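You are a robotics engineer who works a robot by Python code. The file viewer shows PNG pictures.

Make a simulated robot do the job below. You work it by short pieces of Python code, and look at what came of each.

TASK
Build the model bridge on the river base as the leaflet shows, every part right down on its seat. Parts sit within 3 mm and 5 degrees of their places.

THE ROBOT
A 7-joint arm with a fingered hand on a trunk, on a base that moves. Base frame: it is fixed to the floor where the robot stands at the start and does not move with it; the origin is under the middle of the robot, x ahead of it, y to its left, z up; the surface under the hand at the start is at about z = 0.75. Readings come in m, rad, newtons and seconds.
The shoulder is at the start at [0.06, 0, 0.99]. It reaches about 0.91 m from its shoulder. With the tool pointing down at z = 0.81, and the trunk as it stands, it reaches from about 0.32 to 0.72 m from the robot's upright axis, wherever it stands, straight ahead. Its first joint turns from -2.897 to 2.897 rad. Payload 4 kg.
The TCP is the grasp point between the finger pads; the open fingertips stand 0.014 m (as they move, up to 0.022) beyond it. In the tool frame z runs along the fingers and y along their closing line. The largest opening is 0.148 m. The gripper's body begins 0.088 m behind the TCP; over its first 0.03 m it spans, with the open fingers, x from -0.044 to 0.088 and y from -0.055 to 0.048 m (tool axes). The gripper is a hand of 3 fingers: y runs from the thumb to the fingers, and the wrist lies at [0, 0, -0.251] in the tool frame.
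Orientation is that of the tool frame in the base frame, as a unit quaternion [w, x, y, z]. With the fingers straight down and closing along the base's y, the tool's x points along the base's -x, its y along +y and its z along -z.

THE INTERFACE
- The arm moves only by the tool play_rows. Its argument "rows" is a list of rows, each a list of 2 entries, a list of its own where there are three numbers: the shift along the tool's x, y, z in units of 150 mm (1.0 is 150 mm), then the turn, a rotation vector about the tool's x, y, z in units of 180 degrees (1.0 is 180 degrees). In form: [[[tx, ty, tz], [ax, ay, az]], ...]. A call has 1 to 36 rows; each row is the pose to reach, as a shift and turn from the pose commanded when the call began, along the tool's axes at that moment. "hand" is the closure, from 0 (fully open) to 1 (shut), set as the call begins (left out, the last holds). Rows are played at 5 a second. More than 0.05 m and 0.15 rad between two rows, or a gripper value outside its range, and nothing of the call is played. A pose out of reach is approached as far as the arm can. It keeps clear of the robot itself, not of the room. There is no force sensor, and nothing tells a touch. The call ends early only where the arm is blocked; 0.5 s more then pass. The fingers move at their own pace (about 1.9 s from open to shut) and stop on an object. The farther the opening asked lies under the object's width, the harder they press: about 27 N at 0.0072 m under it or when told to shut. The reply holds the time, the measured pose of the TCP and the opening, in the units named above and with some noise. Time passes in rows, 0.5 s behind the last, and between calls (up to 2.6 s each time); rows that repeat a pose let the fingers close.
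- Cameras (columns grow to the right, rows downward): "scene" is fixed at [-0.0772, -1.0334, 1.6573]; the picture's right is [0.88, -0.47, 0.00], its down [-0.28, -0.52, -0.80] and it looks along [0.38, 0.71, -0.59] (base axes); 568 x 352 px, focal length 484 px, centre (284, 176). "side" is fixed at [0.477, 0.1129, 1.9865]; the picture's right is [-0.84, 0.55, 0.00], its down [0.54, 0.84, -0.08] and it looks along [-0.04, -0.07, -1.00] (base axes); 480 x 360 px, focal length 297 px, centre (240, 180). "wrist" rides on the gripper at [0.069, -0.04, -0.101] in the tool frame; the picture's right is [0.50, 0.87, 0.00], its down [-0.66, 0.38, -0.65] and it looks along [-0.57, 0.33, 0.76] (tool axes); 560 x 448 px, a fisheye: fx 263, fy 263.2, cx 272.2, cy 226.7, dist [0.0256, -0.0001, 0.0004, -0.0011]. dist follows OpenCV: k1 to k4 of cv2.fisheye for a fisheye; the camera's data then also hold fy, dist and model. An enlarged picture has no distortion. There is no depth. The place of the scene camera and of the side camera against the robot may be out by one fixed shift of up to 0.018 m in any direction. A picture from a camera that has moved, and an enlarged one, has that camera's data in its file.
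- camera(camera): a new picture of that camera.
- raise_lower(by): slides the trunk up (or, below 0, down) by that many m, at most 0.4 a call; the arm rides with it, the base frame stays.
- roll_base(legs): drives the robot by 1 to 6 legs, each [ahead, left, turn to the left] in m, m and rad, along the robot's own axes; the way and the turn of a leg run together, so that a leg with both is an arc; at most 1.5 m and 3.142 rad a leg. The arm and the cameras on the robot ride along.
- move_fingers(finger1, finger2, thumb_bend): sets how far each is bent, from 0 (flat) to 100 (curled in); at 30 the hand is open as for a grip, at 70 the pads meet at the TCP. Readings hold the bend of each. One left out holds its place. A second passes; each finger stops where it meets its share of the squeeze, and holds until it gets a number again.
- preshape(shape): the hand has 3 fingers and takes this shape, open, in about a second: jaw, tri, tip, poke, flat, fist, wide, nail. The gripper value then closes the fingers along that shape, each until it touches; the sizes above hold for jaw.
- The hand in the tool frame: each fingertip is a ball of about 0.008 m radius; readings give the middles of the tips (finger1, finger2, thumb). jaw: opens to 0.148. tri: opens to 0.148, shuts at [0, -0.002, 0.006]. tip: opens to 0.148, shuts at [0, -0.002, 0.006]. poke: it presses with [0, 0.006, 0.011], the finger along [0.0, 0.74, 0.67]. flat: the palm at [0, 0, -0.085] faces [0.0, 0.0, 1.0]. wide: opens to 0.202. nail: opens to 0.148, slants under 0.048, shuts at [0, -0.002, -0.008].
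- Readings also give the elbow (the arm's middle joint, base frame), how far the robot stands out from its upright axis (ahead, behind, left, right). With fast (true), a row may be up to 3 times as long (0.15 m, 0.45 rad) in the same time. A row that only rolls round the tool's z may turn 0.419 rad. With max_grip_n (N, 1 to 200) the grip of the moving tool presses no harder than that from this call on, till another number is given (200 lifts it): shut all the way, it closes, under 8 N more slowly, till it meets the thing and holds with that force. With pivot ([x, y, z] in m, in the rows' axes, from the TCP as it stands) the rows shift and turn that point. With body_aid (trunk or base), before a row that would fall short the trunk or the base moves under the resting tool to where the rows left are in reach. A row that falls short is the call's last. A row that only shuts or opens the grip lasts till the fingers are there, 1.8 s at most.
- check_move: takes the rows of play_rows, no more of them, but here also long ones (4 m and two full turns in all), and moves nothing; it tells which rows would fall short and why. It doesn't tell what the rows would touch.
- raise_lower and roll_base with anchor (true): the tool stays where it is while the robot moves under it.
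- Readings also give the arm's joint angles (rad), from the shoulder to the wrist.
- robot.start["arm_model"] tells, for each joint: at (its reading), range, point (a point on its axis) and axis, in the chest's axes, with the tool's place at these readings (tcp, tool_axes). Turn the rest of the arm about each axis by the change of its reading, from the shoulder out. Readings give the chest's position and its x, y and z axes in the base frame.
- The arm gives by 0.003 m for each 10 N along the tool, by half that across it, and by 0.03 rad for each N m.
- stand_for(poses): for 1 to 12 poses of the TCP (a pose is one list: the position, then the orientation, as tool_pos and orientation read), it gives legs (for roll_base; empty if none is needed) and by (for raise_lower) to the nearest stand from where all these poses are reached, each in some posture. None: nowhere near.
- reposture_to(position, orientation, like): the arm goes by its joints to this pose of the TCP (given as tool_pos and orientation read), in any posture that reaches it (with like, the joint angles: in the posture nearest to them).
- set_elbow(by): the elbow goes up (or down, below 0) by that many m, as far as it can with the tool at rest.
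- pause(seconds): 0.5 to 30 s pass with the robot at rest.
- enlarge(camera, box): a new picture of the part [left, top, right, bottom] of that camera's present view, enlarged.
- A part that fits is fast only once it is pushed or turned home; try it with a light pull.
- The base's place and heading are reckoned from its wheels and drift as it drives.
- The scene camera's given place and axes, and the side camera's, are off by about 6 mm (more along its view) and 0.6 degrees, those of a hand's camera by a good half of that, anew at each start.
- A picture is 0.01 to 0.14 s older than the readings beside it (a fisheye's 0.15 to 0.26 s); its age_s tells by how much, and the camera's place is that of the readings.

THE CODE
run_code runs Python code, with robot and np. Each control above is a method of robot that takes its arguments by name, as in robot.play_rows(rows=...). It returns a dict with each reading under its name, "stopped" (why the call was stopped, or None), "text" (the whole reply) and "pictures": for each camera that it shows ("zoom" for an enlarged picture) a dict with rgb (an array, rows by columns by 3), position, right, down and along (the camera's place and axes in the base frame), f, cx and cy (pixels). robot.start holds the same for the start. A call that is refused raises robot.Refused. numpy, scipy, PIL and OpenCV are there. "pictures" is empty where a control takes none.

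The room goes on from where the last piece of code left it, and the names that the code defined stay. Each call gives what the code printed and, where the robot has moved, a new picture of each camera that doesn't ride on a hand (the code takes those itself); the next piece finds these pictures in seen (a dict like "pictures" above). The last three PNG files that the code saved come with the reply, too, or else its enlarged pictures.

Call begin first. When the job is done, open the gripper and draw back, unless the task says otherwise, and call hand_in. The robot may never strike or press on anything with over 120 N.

Request:
begin()

```text
The code runs in /workdir/runs/start0.
clock: 0.0
tool_pos: [0.4125, -0.1904, 1.0335]
orientation: [0.0, 0.0, 1.0, 0.0]
width: 0.1482
shape: jaw
bend: [30.0, 30.0, 30.0]
fingertips: [[0.0709, 0.0419, 0.0065], [-0.071, 0.0409, 0.0062], [0.0, -0.0824, 0.0059]]
joint angles: [0.497, 0.122, 0.002, 1.674, 0.0, 1.346, -2.068]
elbow: [0.1282, -0.0363, 1.3202]
trunk travel left (down, up): [-0.425, 0.165]
robot x, y, heading: [0.002, -0.0005, 0.0]
stands out: [0.495, 0.285, 0.333, 0.282]
chest position: [-0.0001, -0.0012, 0.9892]
chest axes: [[1.0, 0.0, 0.0], [0.0, 1.0, 0.0], [0.0, 0.0, 1.0]]
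at 0 s; pictures: scene, side
```

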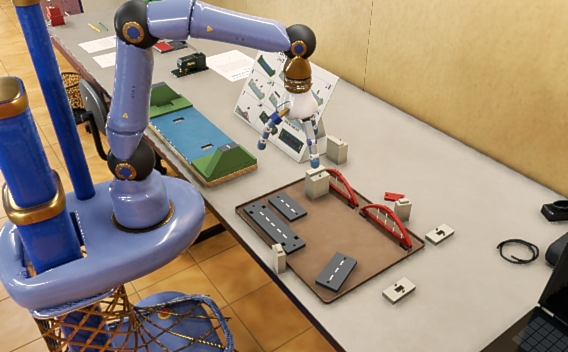

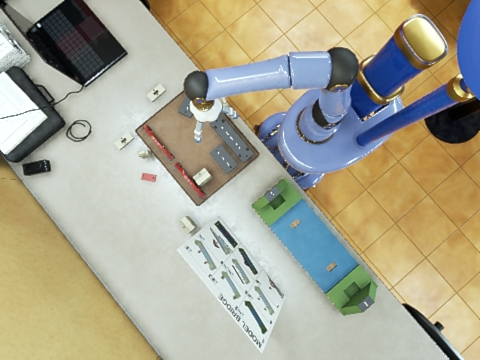

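```python
from PIL import Image
print(robot.start.keys())
print(robot.start['arm_model'])
def save(p,name,scale=1):
    im=Image.fromarray(np.asarray(p['rgb']).astype('uint8'))
    if scale!=1: im=im.resize((int(im.width*scale),int(im.height*scale)),Image.LANCZOS)
    im.save(name)
r=robot.enlarge(camera='side',box=[170,205,300,360]); print(r['text']); p=r['pictures']['zoom']; print(p['rgb'].shape, {k:v for k,v in p.items() if k!='rgb'}); save(p,'a.png')
r=robot.enlarge(camera='scene',box=[225,40,355,170]); save(r['pictures']['zoom'],'b.png')
r=robot.camera(camera='wrist'); p=r['pictures']['wrist'];print({k:v for k,v in p.items() if k!='rgb'}); save(p,'c.png')
```

```text
dict_keys(['stopped', 'text', 'clock', 'tool_pos', 'orientation', 'width', 'shape', 'bend', 'fingertips', 'joint angles', 'elbow', 'trunk travel left (down, up)', 'robot x, y, heading', 'stands out', 'chest position', 'chest axes', 'pictures', 'arm_model'])
{'at': [0.49812, 0.12147, 0.00122, 1.67412, 0.0, 1.346, -2.06787], 'range': [[-2.86234, 2.86234], [-1.46608, 2.05949], [-2.56563, 2.56563], [0.03491, 2.56563], [-2.86234, 2.86234], [-2.00713, 2.00713], [-3.00197, 3.00197]], 'point': [[0.06, 0.0, -0.1617], [0.06, 0.0, 0.0002], [0.0707, -0.0059, 0.1004], [0.1277, -0.0368, 0.3299], [0.2235, -0.0888, 0.3424], [0.412, -0.1909, 0.2934], [0.412, -0.1909, 0.2234]], 'axis': [[0.0, 0.0, -1.0], [0.4777, 0.8785, 0.0], [0.1064, -0.0579, 0.9926], [0.4766, 0.8791, 0.0002], [0.857, -0.4646, -0.2229], [0.4766, 0.8791, 0.0003], [0.0002, 0.0002, -1.0]], 'slides': [False, False, False, False, False, False, False], 'tcp': [0.412, -0.1909, 0.0427], 'tool_axes': [[-1.0, -0.0002, -0.0002], [-0.0002, 1.0, 0.0002], [0.0002, 0.0002, -1.0]]}
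2.32 times; it has an f, cx and cy of its own
(360, 480, 3) {'position': array([0.477 , 0.1129, 1.9865]), 'right': array([-0.8378,  0.546 ,  0.    ]), 'down': array([ 0.5443,  0.8352, -0.0787]), 'along': array([-0.043 , -0.066 , -0.9969]), 'f': 690.4, 'cx': 251.6, 'cy': -58.1, 'age_s': 0.106}
{'position': array([ 0.3421, -0.2298,  1.1323]), 'right': array([-0.5004,  0.8658, -0.0013]), 'down': array([0.6551, 0.3795, 0.6534]), 'along': array([ 0.5662,  0.326 , -0.7571]), 'f': 263.0, 'cx': 272.2, 'cy': 226.7, 'fy': 263.2, 'dist': array([ 0.0256, -0.0001,  0.0004, -0.0011]), 'model': 'fisheye', 'age_s': 0.227}
at 0 s; pictures: a.png, b.png, c.png
```

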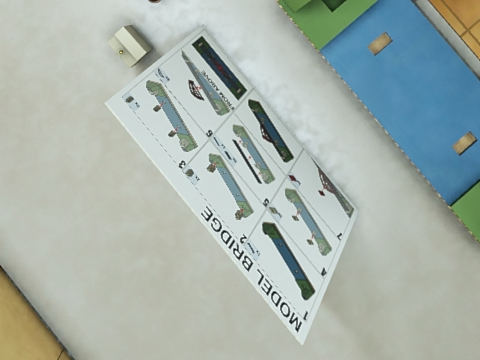

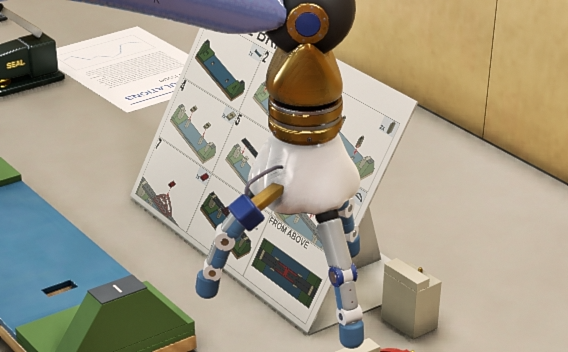

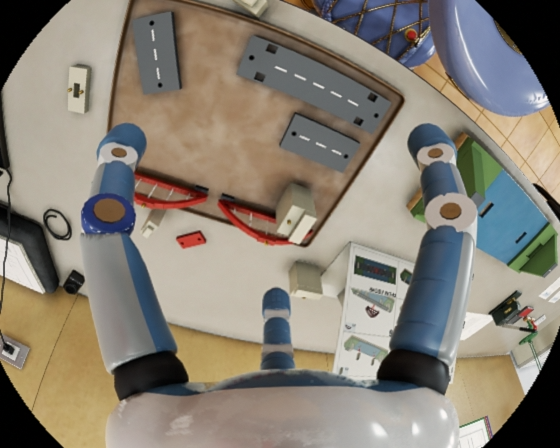

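```python
import cv2, time
from scipy.spatial.transform import Rotation as Rot, Slerp
np.set_printoptions(precision=4,suppress=True,linewidth=150)
def q2R(q): return Rot.from_quat([q[1],q[2],q[3],q[0]]).as_matrix()
def R2q(R):
    q=Rot.from_matrix(R).as_quat(); return [float(q[3]),float(q[0]),float(q[1]),float(q[2])]
def camR(p): return np.array([p['right'],p['down'],p['along']],float).T
def ray(p,u,v):
    if p.get('model')=='fisheye':
        K=np.array([[p['f'],0,p['cx']],[0,p['fy'],p['cy']],[0,0,1]])
        x=(u-p['cx'])/p['f']; y=(v-p['cy'])/p['fy']; td=np.hypot(x,y); t=td; k=p['dist']
        for _ in range(20): t=td/(1+k[0]*t**2+k[1]*t**4+k[2]*t**6+k[3]*t**8)
        d=np.array([np.sin(t)*x/max(td,1e-9),np.sin(t)*y/max(td,1e-9),np.cos(t)])
    else:
        d=np.array([(u-p['cx'])/p['f'],(v-p['cy'])/p.get('fy',p['f']),1.])
    d=camR(p)@d
    return d/np.linalg.norm(d)
def onz(p,u,v,z):
    d=ray(p,u,v); o=np.array(p['position']); return o+d*(z-o[2])/d[2]
def proj(p,X):
    X=np.atleast_2d(np.array(X,float)); c=(X-np.array(p['position']))@camR(p)
    if p.get('model')=='fisheye':
        r=np.hypot(c[:,0],c[:,1]); t=np.arctan2(r,c[:,2]); k=p['dist']
        td=t*(1+k[0]*t**2+k[1]*t**4+k[2]*t**6+k[3]*t**8); r=np.maximum(r,1e-12)
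        return np.stack([p['cx']+p['f']*td*c[:,0]/r,p['cy']+p['fy']*td*c[:,1]/r],1)
    return np.stack([p['cx']+p['f']*c[:,0]/c[:,2],p['cy']+p.get('fy',p['f'])*c[:,1]/c[:,2]],1)
def tri(obs):
    A=np.zeros((3,3));b=np.zeros(3)
    for p,u,v in obs:
        d=ray(p,u,v);M=np.eye(3)-np.outer(d,d);A+=M;b+=M@np.array(p['position'])
    X=np.linalg.solve(A,b)
    return X,[float(np.linalg.norm(np.cross(X-np.array(p['position']),ray(p,u,v)))) for p,u,v in obs]
S=robot.start['pictures']['side']; C=robot.start['pictures']['scene']
for n,(u,v) in dict(base1=(252,206),base2=(284,180),base3=(377,284),base4=(344,315),tray1=(259,155),tray2=(198,206),tray3=(135,131),leafL=(268,278),leafR=(220,217),pierA=(188,224),capA=(156,93),capB=(124,142),red=(148,177)).items():
    print(n,onz(S,u,v,0.75))
print(tri([(S,177,250),(C,338,81)]),tri([(S,220,217),(C,301,162)]))
r=robot.enlarge(camera='side',box=[110,70,270,240]); save(r['pictures']['zoom'],'a.png',2)
r=robot.enlarge(camera='scene',box=[225,130,465,320]); save(r['pictures']['zoom'],'b.png',2)
r=robot.enlarge(camera='scene',box=[130,70,280,200]); save(r['pictures']['zoom'],'c.png',2)
```

```text
base1 [0.441  0.1488 0.75  ]
base2 [0.2698 0.1313 0.75  ]
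base3 [0.1889 0.6898 0.75  ]
base4 [0.3705 0.7169 0.75  ]
tray1 [ 0.2993 -0.0136  0.75  ]
tray2 [0.6285 0.0266 0.75  ]
tray3 [ 0.6822 -0.3855  0.75  ]
leafL [0.5466 0.4282 0.75  ]
leafR [0.5767 0.1144 0.75  ]
pierA [0.7028 0.0665 0.75  ]
capA [ 0.5208 -0.4773  0.75  ]
capB [ 0.7457 -0.3706  0.75  ]
red [ 0.7387 -0.1893  0.75  ]
(array([0.7358, 0.1269, 0.9912]), [0.0014065207376832308, 0.0014065207376833884]) (array([0.5869, 0.1095, 0.7389]), [0.010529964817816399, 0.01052996481781626])
at 0 s; pictures: a.png, b.png, c.png
```

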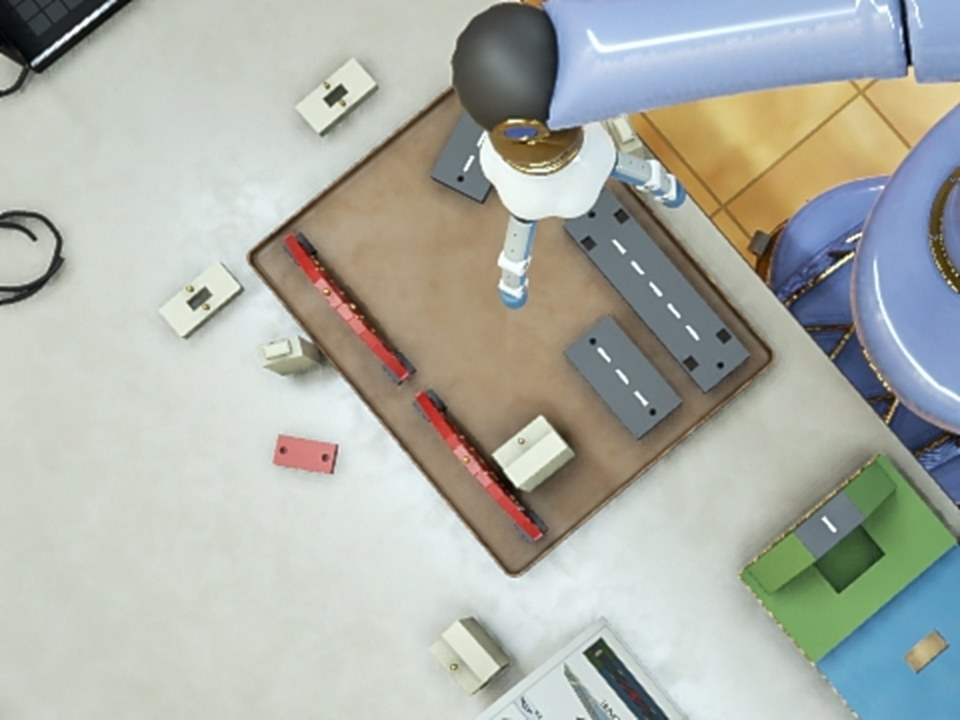

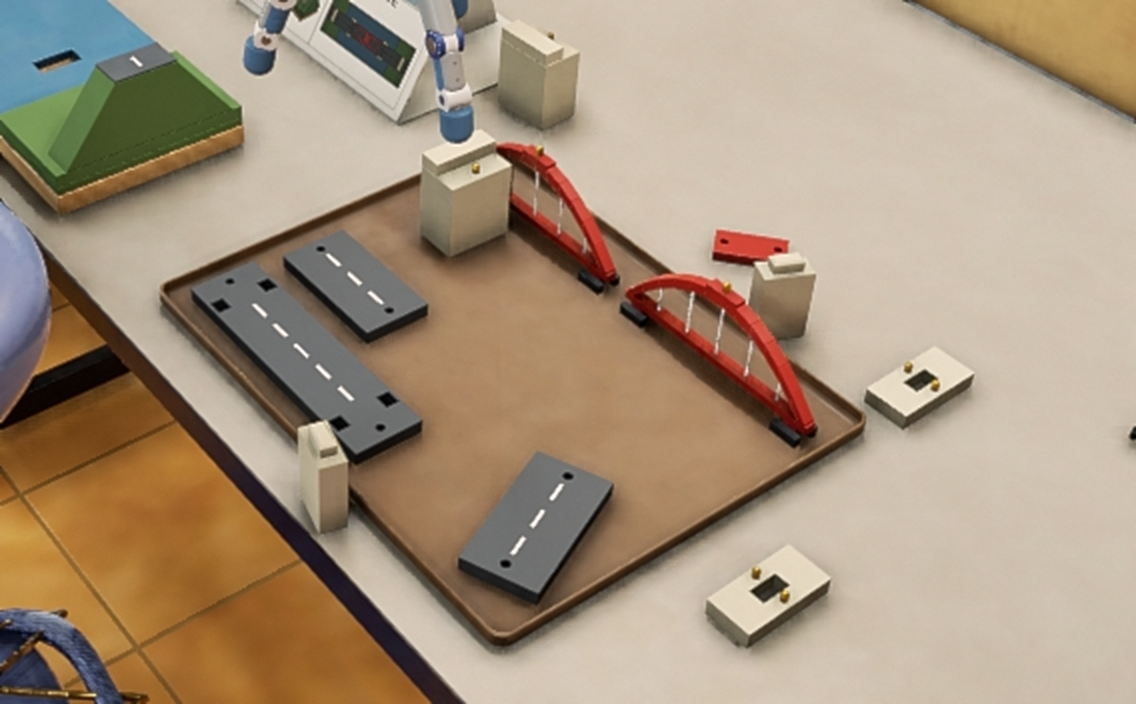

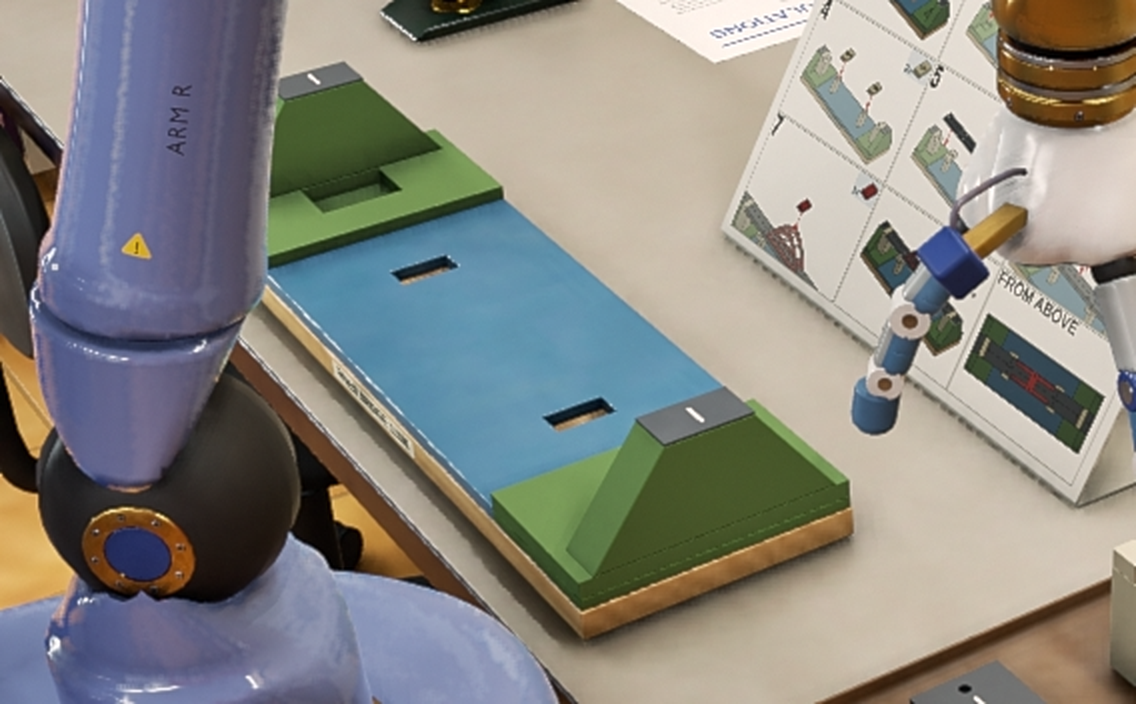

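```python
R0=np.diag([-1.,1,-1])
def Rz(a): return Rot.from_euler('z',a,degrees=True).as_matrix()
def Rx(a): return Rot.from_euler('x',a,degrees=True).as_matrix()
def Ry(a): return Rot.from_euler('y',a,degrees=True).as_matrix()
class St: pass
st=St(); st.p=np.array(robot.start['tool_pos']); st.R=q2R(robot.start['orientation']); st.last=robot.start
def sync(r):
    st.last=r; st.p=np.array(r['tool_pos']); st.R=q2R(r['orientation'])
def mkrows(wps,step=0.04,astep=0.13):
    rows=[];p0,Ra=st.p,st.R
    for p1,Rb in wps:
        p1=np.array(p1,float)
        rv=Rot.from_matrix(Ra.T@Rb).as_rotvec()
        n=max(1,int(np.ceil(np.linalg.norm(p1-p0)/step-1e-6)),int(np.ceil(np.linalg.norm(rv)/astep)))
        for i in range(1,n+1):
            rows.append((p0+(p1-p0)*i/n,Ra@Rot.from_rotvec(rv*i/n).as_matrix()))
        p0,Ra=p1,Rb
    return rows
def rel(rows):
    return [[(st.R.T@(p-st.p)/0.15).tolist(),(Rot.from_matrix(st.R.T@R).as_rotvec()/np.pi).tolist()] for p,R in rows]
def show(r):
    R=q2R(r['orientation'])
    print('t',r['clock'],'pos',np.array(r['tool_pos']),'err mm',np.round((np.array(r['tool_pos'])-st.p)*1000,1),'rot err deg',np.round(np.degrees(Rot.from_matrix(R@st.R.T).as_rotvec()),2),'w',r['width'],'bend',r['bend'],'stopped',r['stopped'])
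def path(wps,step=0.04,astep=0.13,hold=0,quiet=False,**kw):
    rows=mkrows(wps,step,astep); rows+= [rows[-1]]*hold
    while rows:
        ch,rows=rows[:36],rows[36:]
        r=robot.play_rows(rows=rel(ch),**kw)
        st.last=r
        if r['stopped']:
            print('STOPPED',r['stopped']); print(r['text']); sync(r); return r
        st.p,st.R=ch[-1]
    if not quiet: show(r)
    return r
def go(p=None,R=None,**kw):
    return path([(st.p if p is None else p,st.R if R is None else R)],**kw)
def chk(wps):
    r=robot.check_move(rows=rel([(np.array(p,float),R) for p,R in wps])); print(r['text']); return r
CAMT=np.array([0.069,-0.04,-0.101])
def lookpose(target,cam):
    d=np.array(target)-np.array(cam); az=np.degrees(np.arctan2(d[1],d[0])); el=np.degrees(np.arctan2(-d[2],np.hypot(d[0],d[1])))
    R=Rz(az)@Ry(-(66-el))@Rz(-30)@R0
    return np.array(cam)-R@CAMT,R
def wpic(): return robot.camera(camera='wrist')['pictures']['wrist']
def zoom(box,cam='wrist'): return robot.enlarge(camera=cam,box=[int(b) for b in box])['pictures']['zoom']
p,R=lookpose([0.64,0.29,0.87],[0.37,0.22,1.13]); print(p,R)
chk([(p,R)])
```

```text
[0.4792 0.2485 1.0682] [[-0.8971  0.2281  0.3784]
 [ 0.284   0.9538  0.0981]
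 [-0.3385  0.1955 -0.9204]]
every row is in reach
fingertips at the last pose, as now bent (base frame): [[0.427, 0.308, 1.046], [0.554, 0.268, 1.094], [0.462, 0.17, 1.046]]
at 0 s; pictures: scene, side
```

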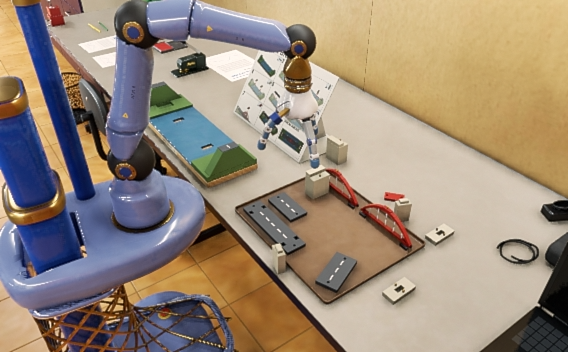

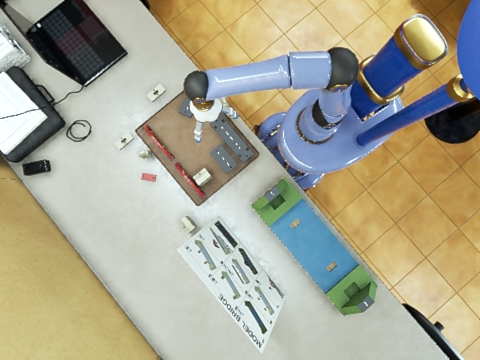

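```python
r=go(p,R); print(r['joint angles'])
w=wpic(); save(w,'a.png',1.5)
```

```text
t 2.9 pos [0.4778 0.2484 1.0654] err mm [-1.4 -0.1 -2.8] rot err deg [-0.19  0.08  0.07] w 0.1482 bend [30.0, 30.0, 30.0] stopped None
[-0.101, 0.113, 0.553, 1.663, -0.246, 1.023, -0.571]
at 3 s; pictures: scene, side, a.png
```

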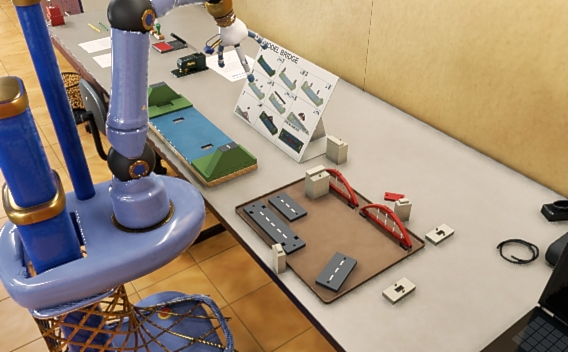

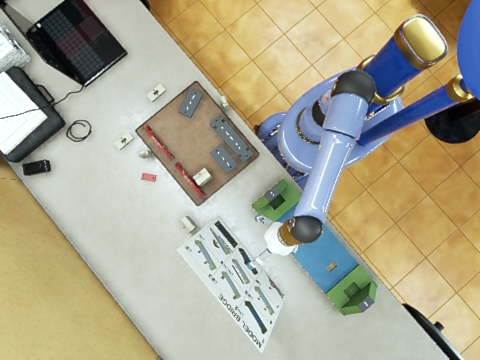

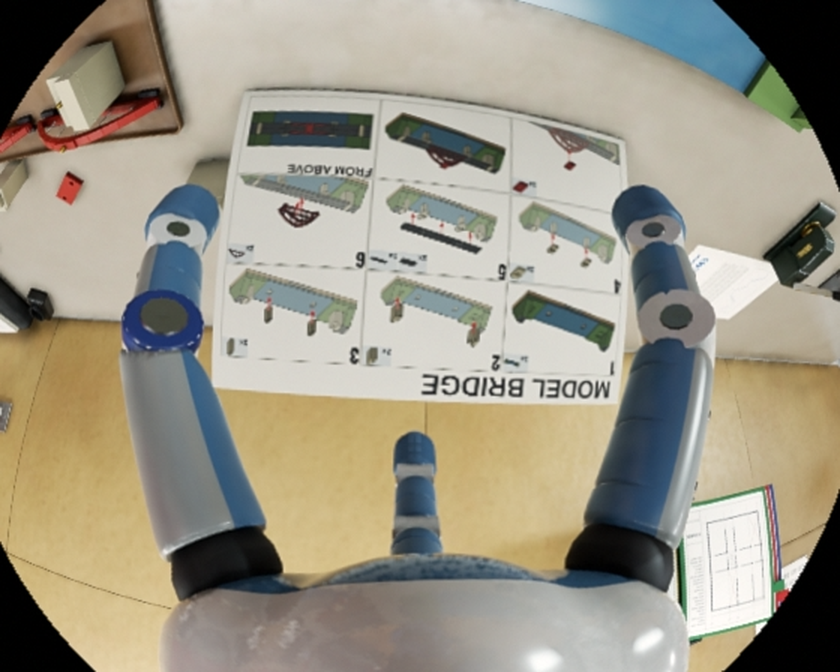

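```python
def panel(box):
    z=zoom(box); return np.asarray(z['rgb'])[::-1,::-1]
boxes=[[330,175,420,255],[240,175,340,255],[145,170,245,250],[330,120,420,195],[240,110,345,190],[150,105,250,185],[335,65,420,140],[245,60,345,130],[155,55,255,125]]
ims=[panel(b) for b in boxes]
print([i.shape for i in ims])
def grid(ims,nc):
    h=max(i.shape[0] for i in ims);w=max(i.shape[1] for i in ims)
    nr=(len(ims)+nc-1)//nc
    G=np.zeros((nr*h,nc*w,3),'uint8')
    for k,i in enumerate(ims): G[(k//nc)*h:(k//nc)*h+i.shape[0],(k%nc)*w:(k%nc)*w+i.shape[1]]=i
    return Image.fromarray(G)
grid(ims[:3],3).save('a.png');grid(ims[3:6],3).save('b.png');grid(ims[6:],3).save('c.png')
```

```text
[(560, 560, 3), (560, 560, 3), (560, 560, 3), (560, 560, 3), (560, 560, 3), (560, 560, 3), (560, 560, 3), (560, 560, 3), (560, 560, 3)]
at 3 s; pictures: a.png, b.png, c.png
```

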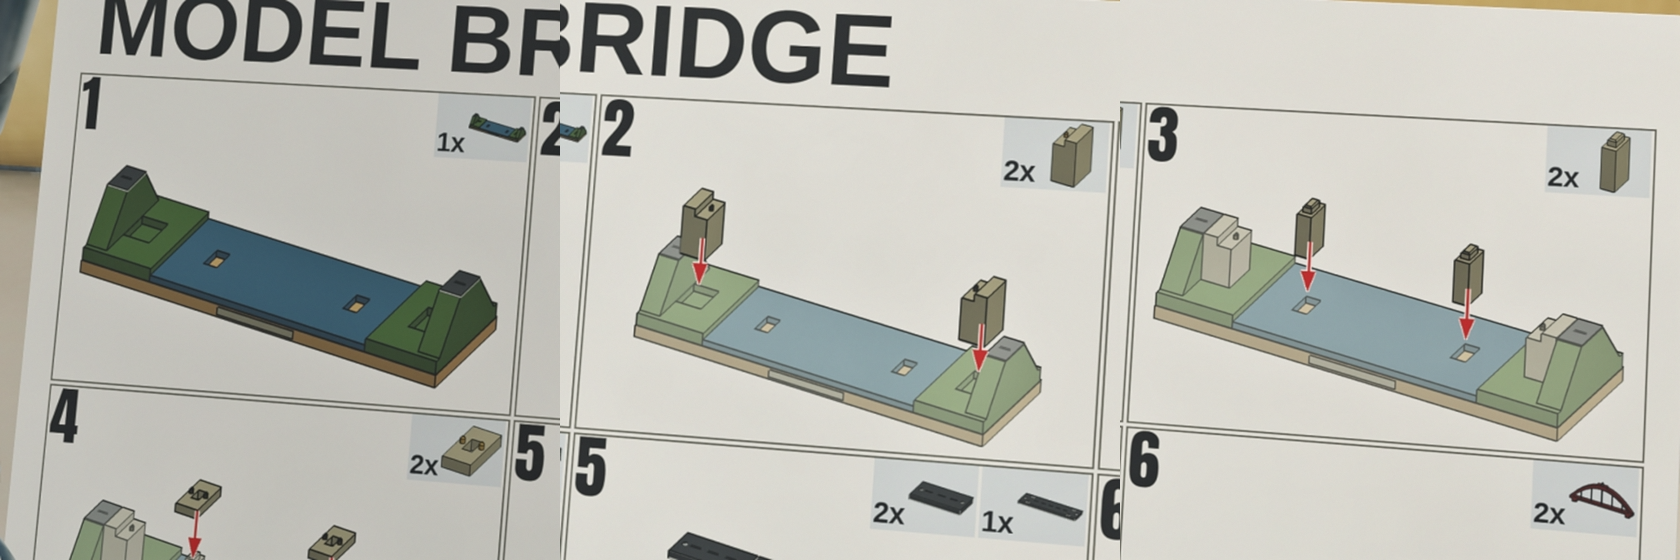

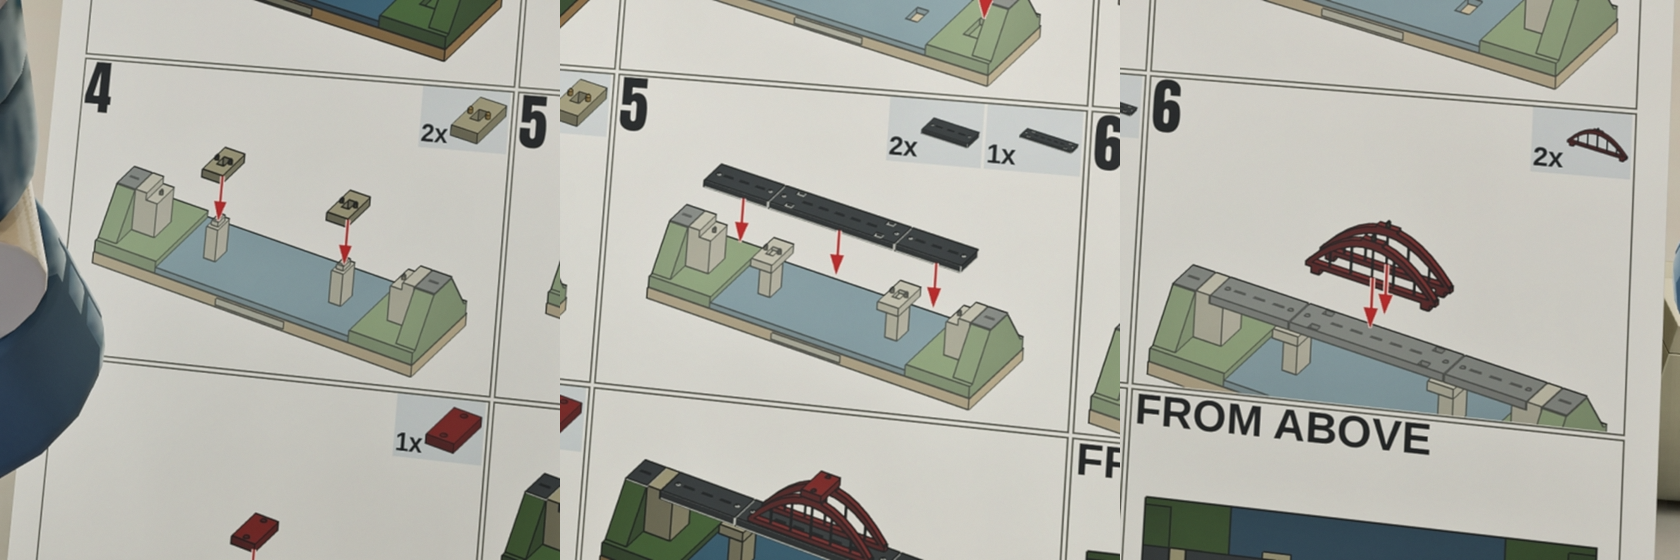

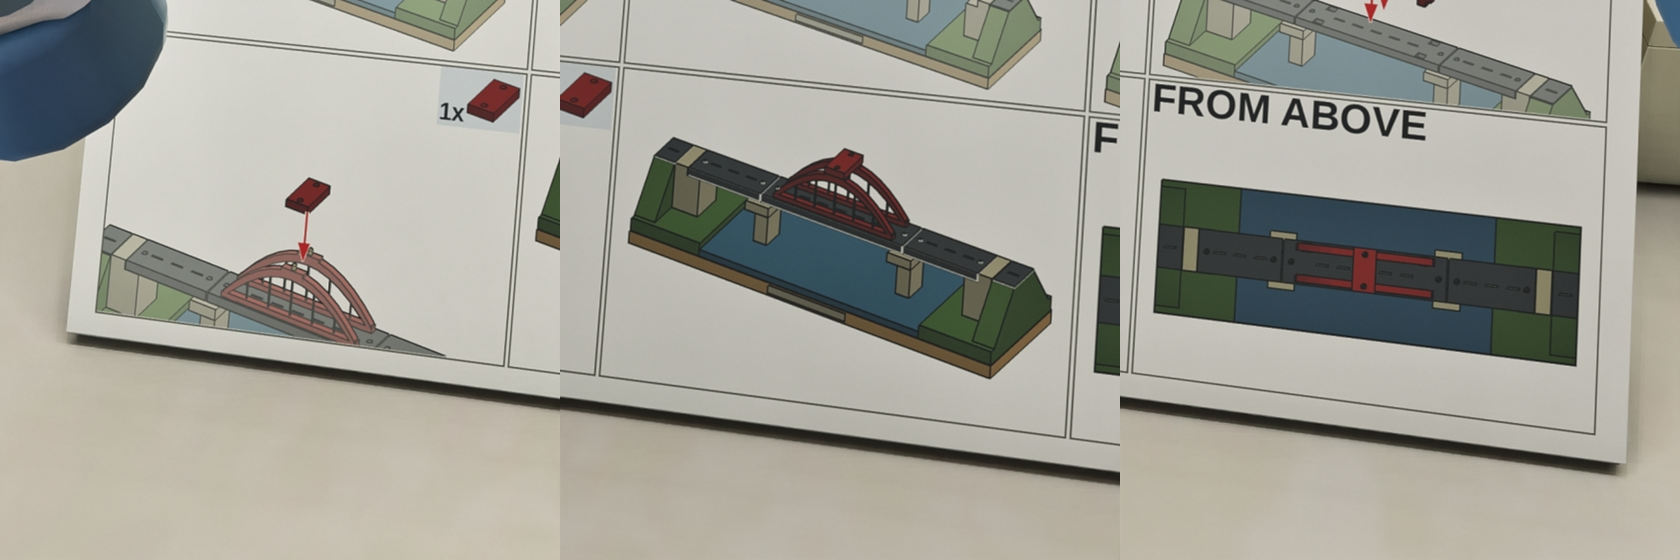

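```python
t=time.time()
for i in range(4):
    r=robot.camera(camera='wrist'); w=r['pictures']['wrist']; print(list(r.keys()) if i==0 else '', w['position'],w['along'], r.get('tool_pos'), r.get('clock'))
print(time.time()-t); t=time.time()
z=zoom([200,100,290,190]); print({k:v for k,v in z.items() if k!='rgb'}); print(time.time()-t)
for i in range(3):
    r=robot.pause(seconds=0.5); print(r['tool_pos'],r['orientation'],r['joint angles'],r['chest position'],r['robot x, y, heading'])
for sh in ['jaw','tip','nail']:
    robot.preshape(shape=sh)
    for h in [0,0.3,0.5,0.6,0.7,0.8,0.9,1.0]:
        r=go(hand=h,hold=3,quiet=True); print(sh,h,r['width'],r['bend'],r['fingertips'])
robot.preshape(shape='jaw')
```

```text
['stopped', 'text', 'taken', 'pictures'] [0.3695 0.2207 1.1266] [ 0.8682  0.2231 -0.4433] None None
 [0.3695 0.2207 1.1266] [ 0.8682  0.2231 -0.4433] None None
 [0.3695 0.2207 1.1266] [ 0.8682  0.2231 -0.4433] None None
 [0.3695 0.2207 1.1266] [ 0.8682  0.2231 -0.4433] None None
5.73618483543396
{'position': array([0.3695, 0.2207, 1.1266]), 'right': array([-0.2511,  0.968 , -0.0044]), 'down': array([0.4281, 0.1151, 0.8964]), 'along': array([ 0.8682,  0.2231, -0.4433]), 'f': 1429.6, 'cx': 444.9, 'cy': 760.7, 'age_s': 0.216}
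1.0780720710754395
[0.4779, 0.2481, 1.0657] [0.184, 0.131, 0.971, 0.075] [-0.099, 0.11, 0.553, 1.665, -0.241, 1.018, -0.576] [-0.0001, -0.0011, 0.9892] [0.002, -0.0005, 0.0]
[0.4779, 0.2481, 1.0657] [0.184, 0.131, 0.971, 0.075] [-0.098, 0.11, 0.553, 1.665, -0.241, 1.018, -0.576] [-0.0001, -0.0011, 0.9892] [0.002, -0.0005, 0.0]
[0.4779, 0.2481, 1.0657] [0.184, 0.131, 0.971, 0.075] [-0.098, 0.11, 0.553, 1.665, -0.241, 1.018, -0.576] [-0.0001, -0.0011, 0.9892] [0.002, -0.0005, 0.0]
jaw 0 0.1482 [30.0, 30.0, 30.0] [[0.0709, 0.0419, 0.0065], [-0.071, 0.0409, 0.0062], [0.0, -0.0824, 0.0059]]
jaw 0.3 0.1004 [42.0, 42.0, 43.0] [[0.0512, 0.0305, 0.0047], [-0.051, 0.0294, 0.0051], [0.0007, -0.0597, 0.0059]]
jaw 0.5 0.0743 [50.0, 50.0, 50.0] [[0.039, 0.0228, 0.0058], [-0.0389, 0.0233, 0.0059], [-0.0005, -0.0453, 0.0062]]
jaw 0.6 0.0585 [54.0, 54.0, 54.0] [[0.0322, 0.0174, 0.0062], [-0.032, 0.0178, 0.0058], [0.0, -0.0379, 0.0058]]
jaw 0.7 0.0436 [58.0, 58.0, 58.0] [[0.0258, 0.015, 0.0059], [-0.0254, 0.0146, 0.006], [0.0001, -0.0294, 0.006]]
jaw 0.8 0.0295 [62.0, 62.0, 62.0] [[0.0191, 0.0115, 0.0056], [-0.0192, 0.011, 0.0066], [0.0003, -0.023, 0.0055]]
jaw 0.9 0.0123 [66.0, 66.0, 67.0] [[0.0135, 0.0069, 0.0057], [-0.0128, 0.0075, 0.0057], [0.0006, -0.0153, 0.0058]]
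jaw 1.0 0.0 [70.0, 70.0, 70.0] [[0.0051, 0.0029, 0.0072], [-0.0051, 0.003, 0.0072], [-0.0001, -0.005, 0.0046]]
tip 0 0.148 [30.0, 30.0, 30.0] [[0.0704, 0.0401, 0.0073], [-0.071, 0.0397, 0.0061], [0.0003, -0.0822, 0.0053]]
tip 0.3 0.1013 [42.0, 42.0, 43.0] [[0.051, 0.0297, 0.0057], [-0.0515, 0.0302, 0.0058], [0.0002, -0.0598, 0.0054]]
tip 0.5 0.0734 [50.0, 50.0, 50.0] [[0.0387, 0.0211, 0.0047], [-0.0374, 0.0228, 0.0067], [-0.0001, -0.044, 0.0061]]
tip 0.6 0.0594 [54.0, 54.0, 54.0] [[0.0316, 0.0195, 0.0051], [-0.0319, 0.0178, 0.0059], [0.0003, -0.0382, 0.0058]]
tip 0.7 0.0451 [58.0, 58.0, 58.0] [[0.0258, 0.0156, 0.006], [-0.0262, 0.0148, 0.0057], [-0.0004, -0.0298, 0.0062]]
tip 0.8 0.0291 [62.0, 62.0, 62.0] [[0.0198, 0.011, 0.0062], [-0.0191, 0.0113, 0.0058], [-0.0001, -0.0231, 0.0057]]
tip 0.9 0.0146 [67.0, 67.0, 66.0] [[0.013, 0.0073, 0.0049], [-0.0119, 0.0066, 0.0058], [-0.0001, -0.0154, 0.0061]]
tip 1.0 0.0 [71.0, 70.0, 70.0] [[0.0051, 0.0041, 0.0067], [-0.005, 0.0037, 0.0073], [0.0004, -0.0051, 0.0055]]
nail 0 0.1469 [30.0, 30.0, 30.0] [[0.0716, 0.0409, 0.0053], [-0.0704, 0.041, 0.0064], [0.0005, -0.082, 0.0062]]
nail 0.3 0.1039 [42.0, 42.0, 42.0] [[0.0515, 0.0294, 0.006], [-0.052, 0.0291, 0.0059], [-0.0002, -0.0601, 0.0054]]
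nail 0.5 0.0735 [50.0, 50.0, 50.0] [[0.0388, 0.0225, 0.0063], [-0.0382, 0.0223, 0.0061], [0.0006, -0.0449, 0.0061]]
nail 0.6 0.0573 [56.0, 56.0, 47.0] [[0.0314, 0.0185, -0.0004], [-0.0334, 0.0189, -0.002], [0.0007, -0.0374, -0.0022]]
nail 0.7 0.0426 [62.0, 62.0, 51.0] [[0.0258, 0.0147, -0.0079], [-0.0258, 0.0147, -0.008], [0.0005, -0.0303, -0.008]]
nail 0.8 0.0279 [67.0, 67.0, 55.0] [[0.0205, 0.0113, -0.0069], [-0.0201, 0.0108, -0.0084], [-0.0009, -0.0228, -0.008]]
nail 0.9 0.0139 [71.0, 71.0, 59.0] [[0.0136, 0.0079, -0.0081], [-0.0129, 0.0075, -0.009], [0.0001, -0.0147, -0.0082]]
nail 1.0 0.0 [75.0, 75.0, 82.0] [[0.0061, 0.0039, -0.0079], [-0.0045, 0.0037, -0.0072], [0.0004, -0.0051, -0.0076]]
at 46 s; pictures: scene, side, 026_zoom.png
```

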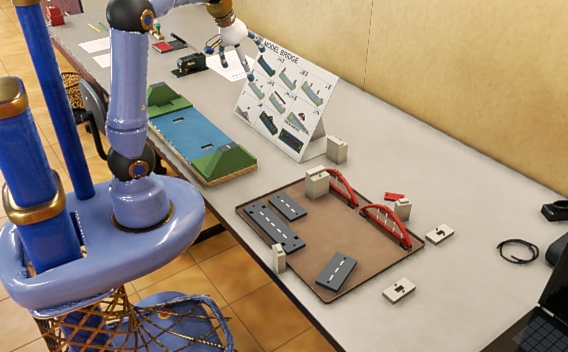

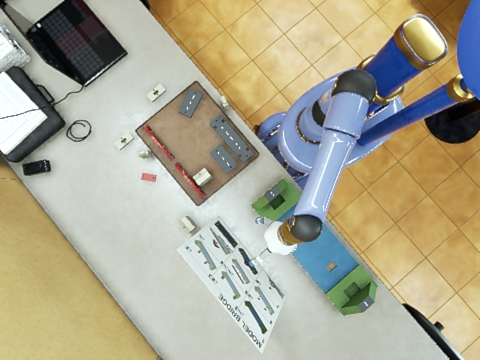

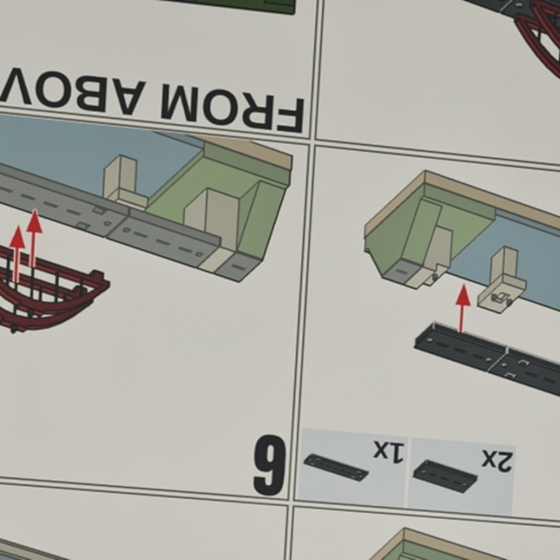

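```python
def toolR_from_pic(w):
    # nominal camera axes in the tool frame
    return camR(w)@RC0.T
# nominal mount from the start picture (tool at R0 up to noise); refine by the listed numbers
a=np.radians(30); 
rt=np.array([np.sin(a),np.cos(a),0]); 
print(np.array(w['along'])@q2R(st.last['orientation']), np.array(w['down'])@q2R(st.last['orientation']), (np.array(w['position'])-np.array(st.last['tool_pos']))@q2R(st.last['orientation']))
def zat(w,X,size):
    u,v=proj(w,X)[0]; h=size/2
    u=min(max(u,h),560-h); v=min(max(v,h),448-h)
    return zoom([round(u-h),round(v-h),round(u+h),round(v+h)])
def view(target,az,el,dist,mid=None):
    d=np.array([np.cos(np.radians(az))*np.cos(np.radians(el)),np.sin(np.radians(az))*np.cos(np.radians(el)),-np.sin(np.radians(el))])
    cam=np.array(target)-dist*d
    R=Rz(az)@Ry(-(66-el))@Rz(-30)@R0
    return cam-R@CAMT,R
T=np.array([0.39,-0.14,0.76])
p,R=view(T,0,70,0.28); print(p)
r=path([([0.45,-0.05,1.05],R),(p,R)],hold=3); print(r['joint angles'])
w=wpic(); save(w,'a.png',1.5); z=zat(w,T,220); save(z,'b.png',1.5)
```

```text
[-0.5669  0.324   0.7575] [-0.6548  0.3809 -0.6529] [ 0.069  -0.0389 -0.0996]
[ 0.3668 -0.1399  0.9168]
t 49.1 pos [ 0.365  -0.1431  0.9157] err mm [-1.8 -3.2 -1.1] rot err deg [ 0.1  -0.11  0.06] w 0.1472 bend [30.0, 30.0, 30.0] stopped None
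[0.473, 0.091, 0.061, 2.094, -0.037, 1.021, -1.44]
at 49 s; pictures: scene, side, a.png, b.png
```

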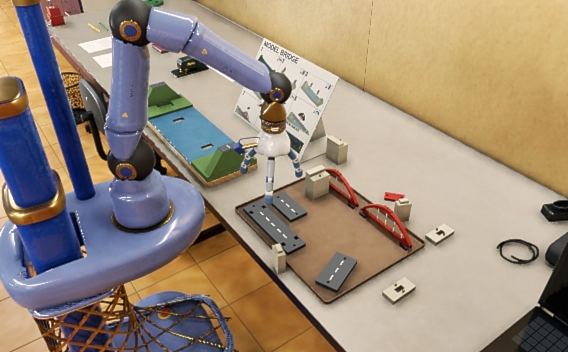

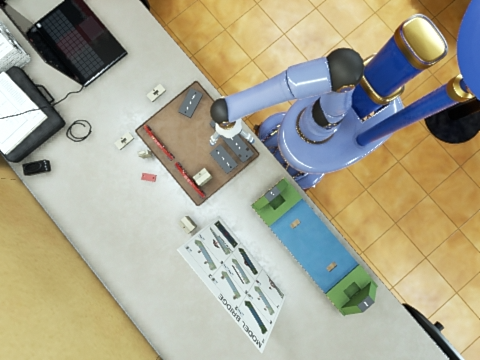

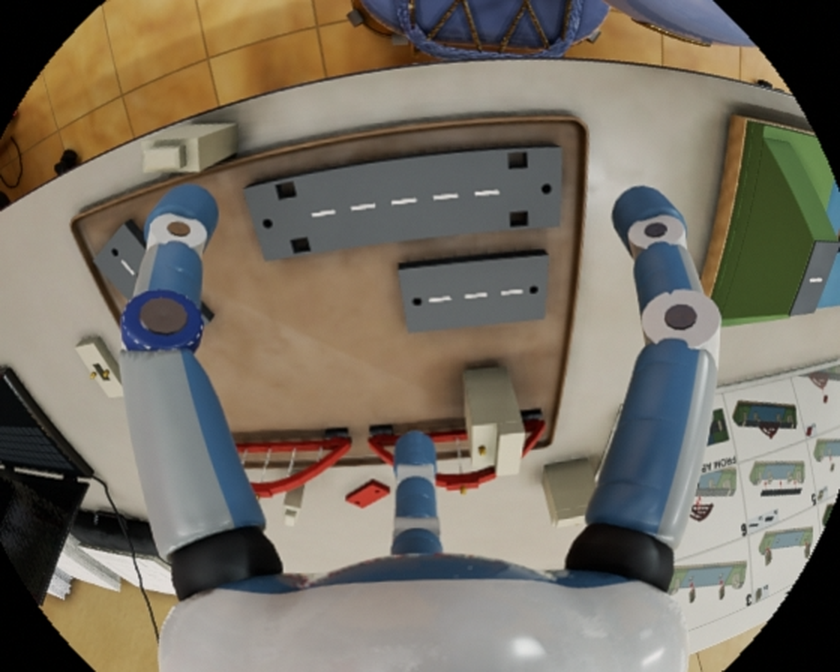

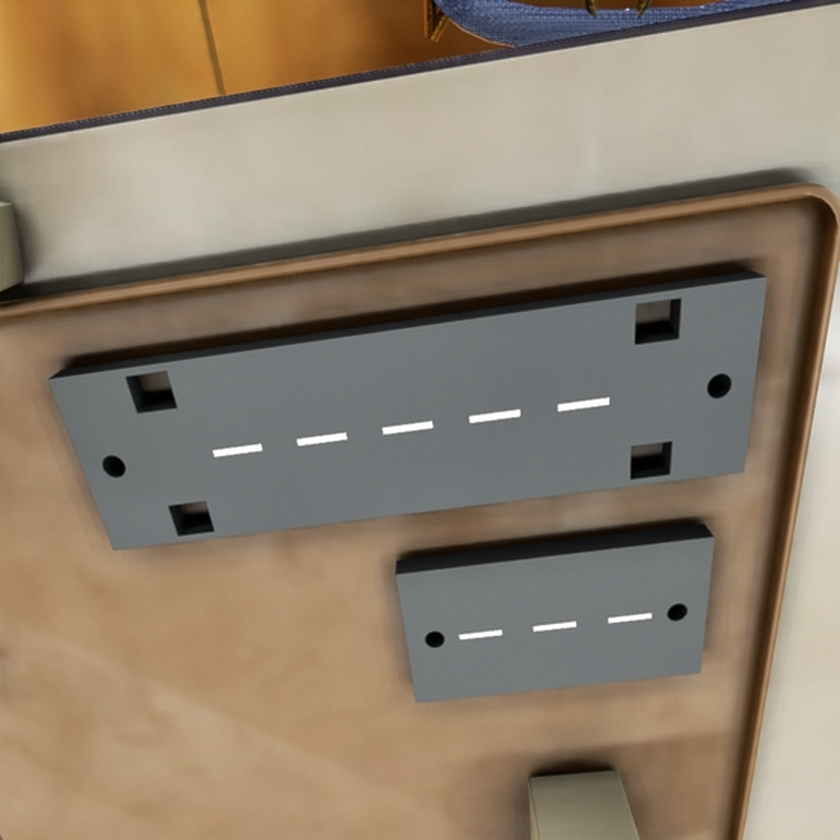

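```python
from scipy import ndimage as ndi
from scipy.optimize import least_squares
def dashes(z):
    im=np.asarray(z['rgb']).astype(float); g=im.min(2)
    m=g>200; lab,n=ndi.label(m); out=[]
    for i in range(1,n+1):
        mm=lab==i; A=mm.sum()
        if A<15 or A>1500: continue
        big=ndi.binary_dilation(mm,iterations=3); ring=ndi.binary_dilation(mm,iterations=6)&~ndi.binary_dilation(mm,iterations=4)
        if g[ring].mean()>160 or g[ring].std()>14: continue
        bg=np.median(g[ring]); wt=np.clip((g-bg-10)/(g[mm].mean()-bg-10),0,1)*big
        yy,xx=np.nonzero(big); ww=wt[yy,xx]
        out.append(((xx*ww).sum()/ww.sum()+0.5,(yy*ww).sum()/ww.sum()+0.5))
    return np.array(out)
d=dashes(z); print(d)
P0=np.array([onz(z,u,v,0.762) for u,v in d]); print(P0)
CAL=[dict(r=r,w=w,z=z)]
def calview(az,el,dist,T=T,size=200):
    p,R=view(T,az,el,dist)
    sync(st.last)
    r=go(p,R,hold=3); print(r['joint angles'])
    w=wpic(); z=zat(w,P0.mean(0),size)
    CAL.append(dict(r=r,w=w,z=z))
for az,el,dist in [(35,55,0.33),(-20,85,0.27),(-60,60,0.3),(-100,80,0.33),(-140,62,0.3)]:
    calview(az,el,dist)
grid([np.asarray(c['z']['rgb']) for c in CAL],3).save('a.png')
```

```text
[[389.078  269.6866]
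 [329.9795 277.527 ]
 [271.8715 285.2367]
 [214.7213 292.8349]
 [158.4764 300.3019]
 [420.0047 412.1157]
 [369.9982 417.7013]
 [320.5812 423.2249]]
[[ 0.3631 -0.0879  0.762 ]
 [ 0.3667 -0.1157  0.762 ]
 [ 0.3703 -0.1436  0.762 ]
 [ 0.374  -0.1714  0.762 ]
 [ 0.3776 -0.1993  0.762 ]
 [ 0.4405 -0.0605  0.762 ]
 [ 0.4441 -0.0883  0.762 ]
 [ 0.4478 -0.1162  0.762 ]]
t 51.0 pos [ 0.3153 -0.1896  0.9467] err mm [0.5 2.9 0.3] rot err deg [-0.16 -0.03 -0.06] w 0.1472 bend [30.0, 30.0, 30.0] stopped None
[0.642, -0.077, -0.138, 2.19, 0.211, 1.0, -2.55]
t 53.5 pos [ 0.4087 -0.1455  0.9051] err mm [ 0.8  0.9 -2.4] rot err deg [-0.16  0.15 -0.13] w 0.1472 bend [30.0, 30.0, 30.0] stopped None
[0.426, 0.408, 0.051, 1.724, -0.033, 1.344, -1.059]
t 55.6 pos [ 0.3619 -0.0879  0.9298] err mm [ 1.8 -0.   2.1] rot err deg [ 0.09  0.16 -0.01] w 0.1472 bend [30.0, 30.0, 30.0] stopped None
[0.297, -0.091, 0.066, 2.25, -0.086, 0.913, -0.18]
t 57.5 pos [ 0.3885 -0.1373  0.967 ] err mm [-2.4 -1.6 -0.7] rot err deg [ 0.32 -0.13  0.18] w 0.1472 bend [30.0, 30.0, 30.0] stopped None
[0.456, 0.096, -0.108, 1.936, 0.257, 1.216, 0.031]
t 59.4 pos [ 0.4328 -0.1051  0.93  ] err mm [1.2 0.1 0.3] rot err deg [-0.21 -0.2  -0.01] w 0.1472 bend [30.0, 30.0, 30.0] stopped None
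[0.19, 0.19, -0.052, 1.915, -0.054, 1.073, 1.183]
at 59 s; pictures: scene, side, a.png
```

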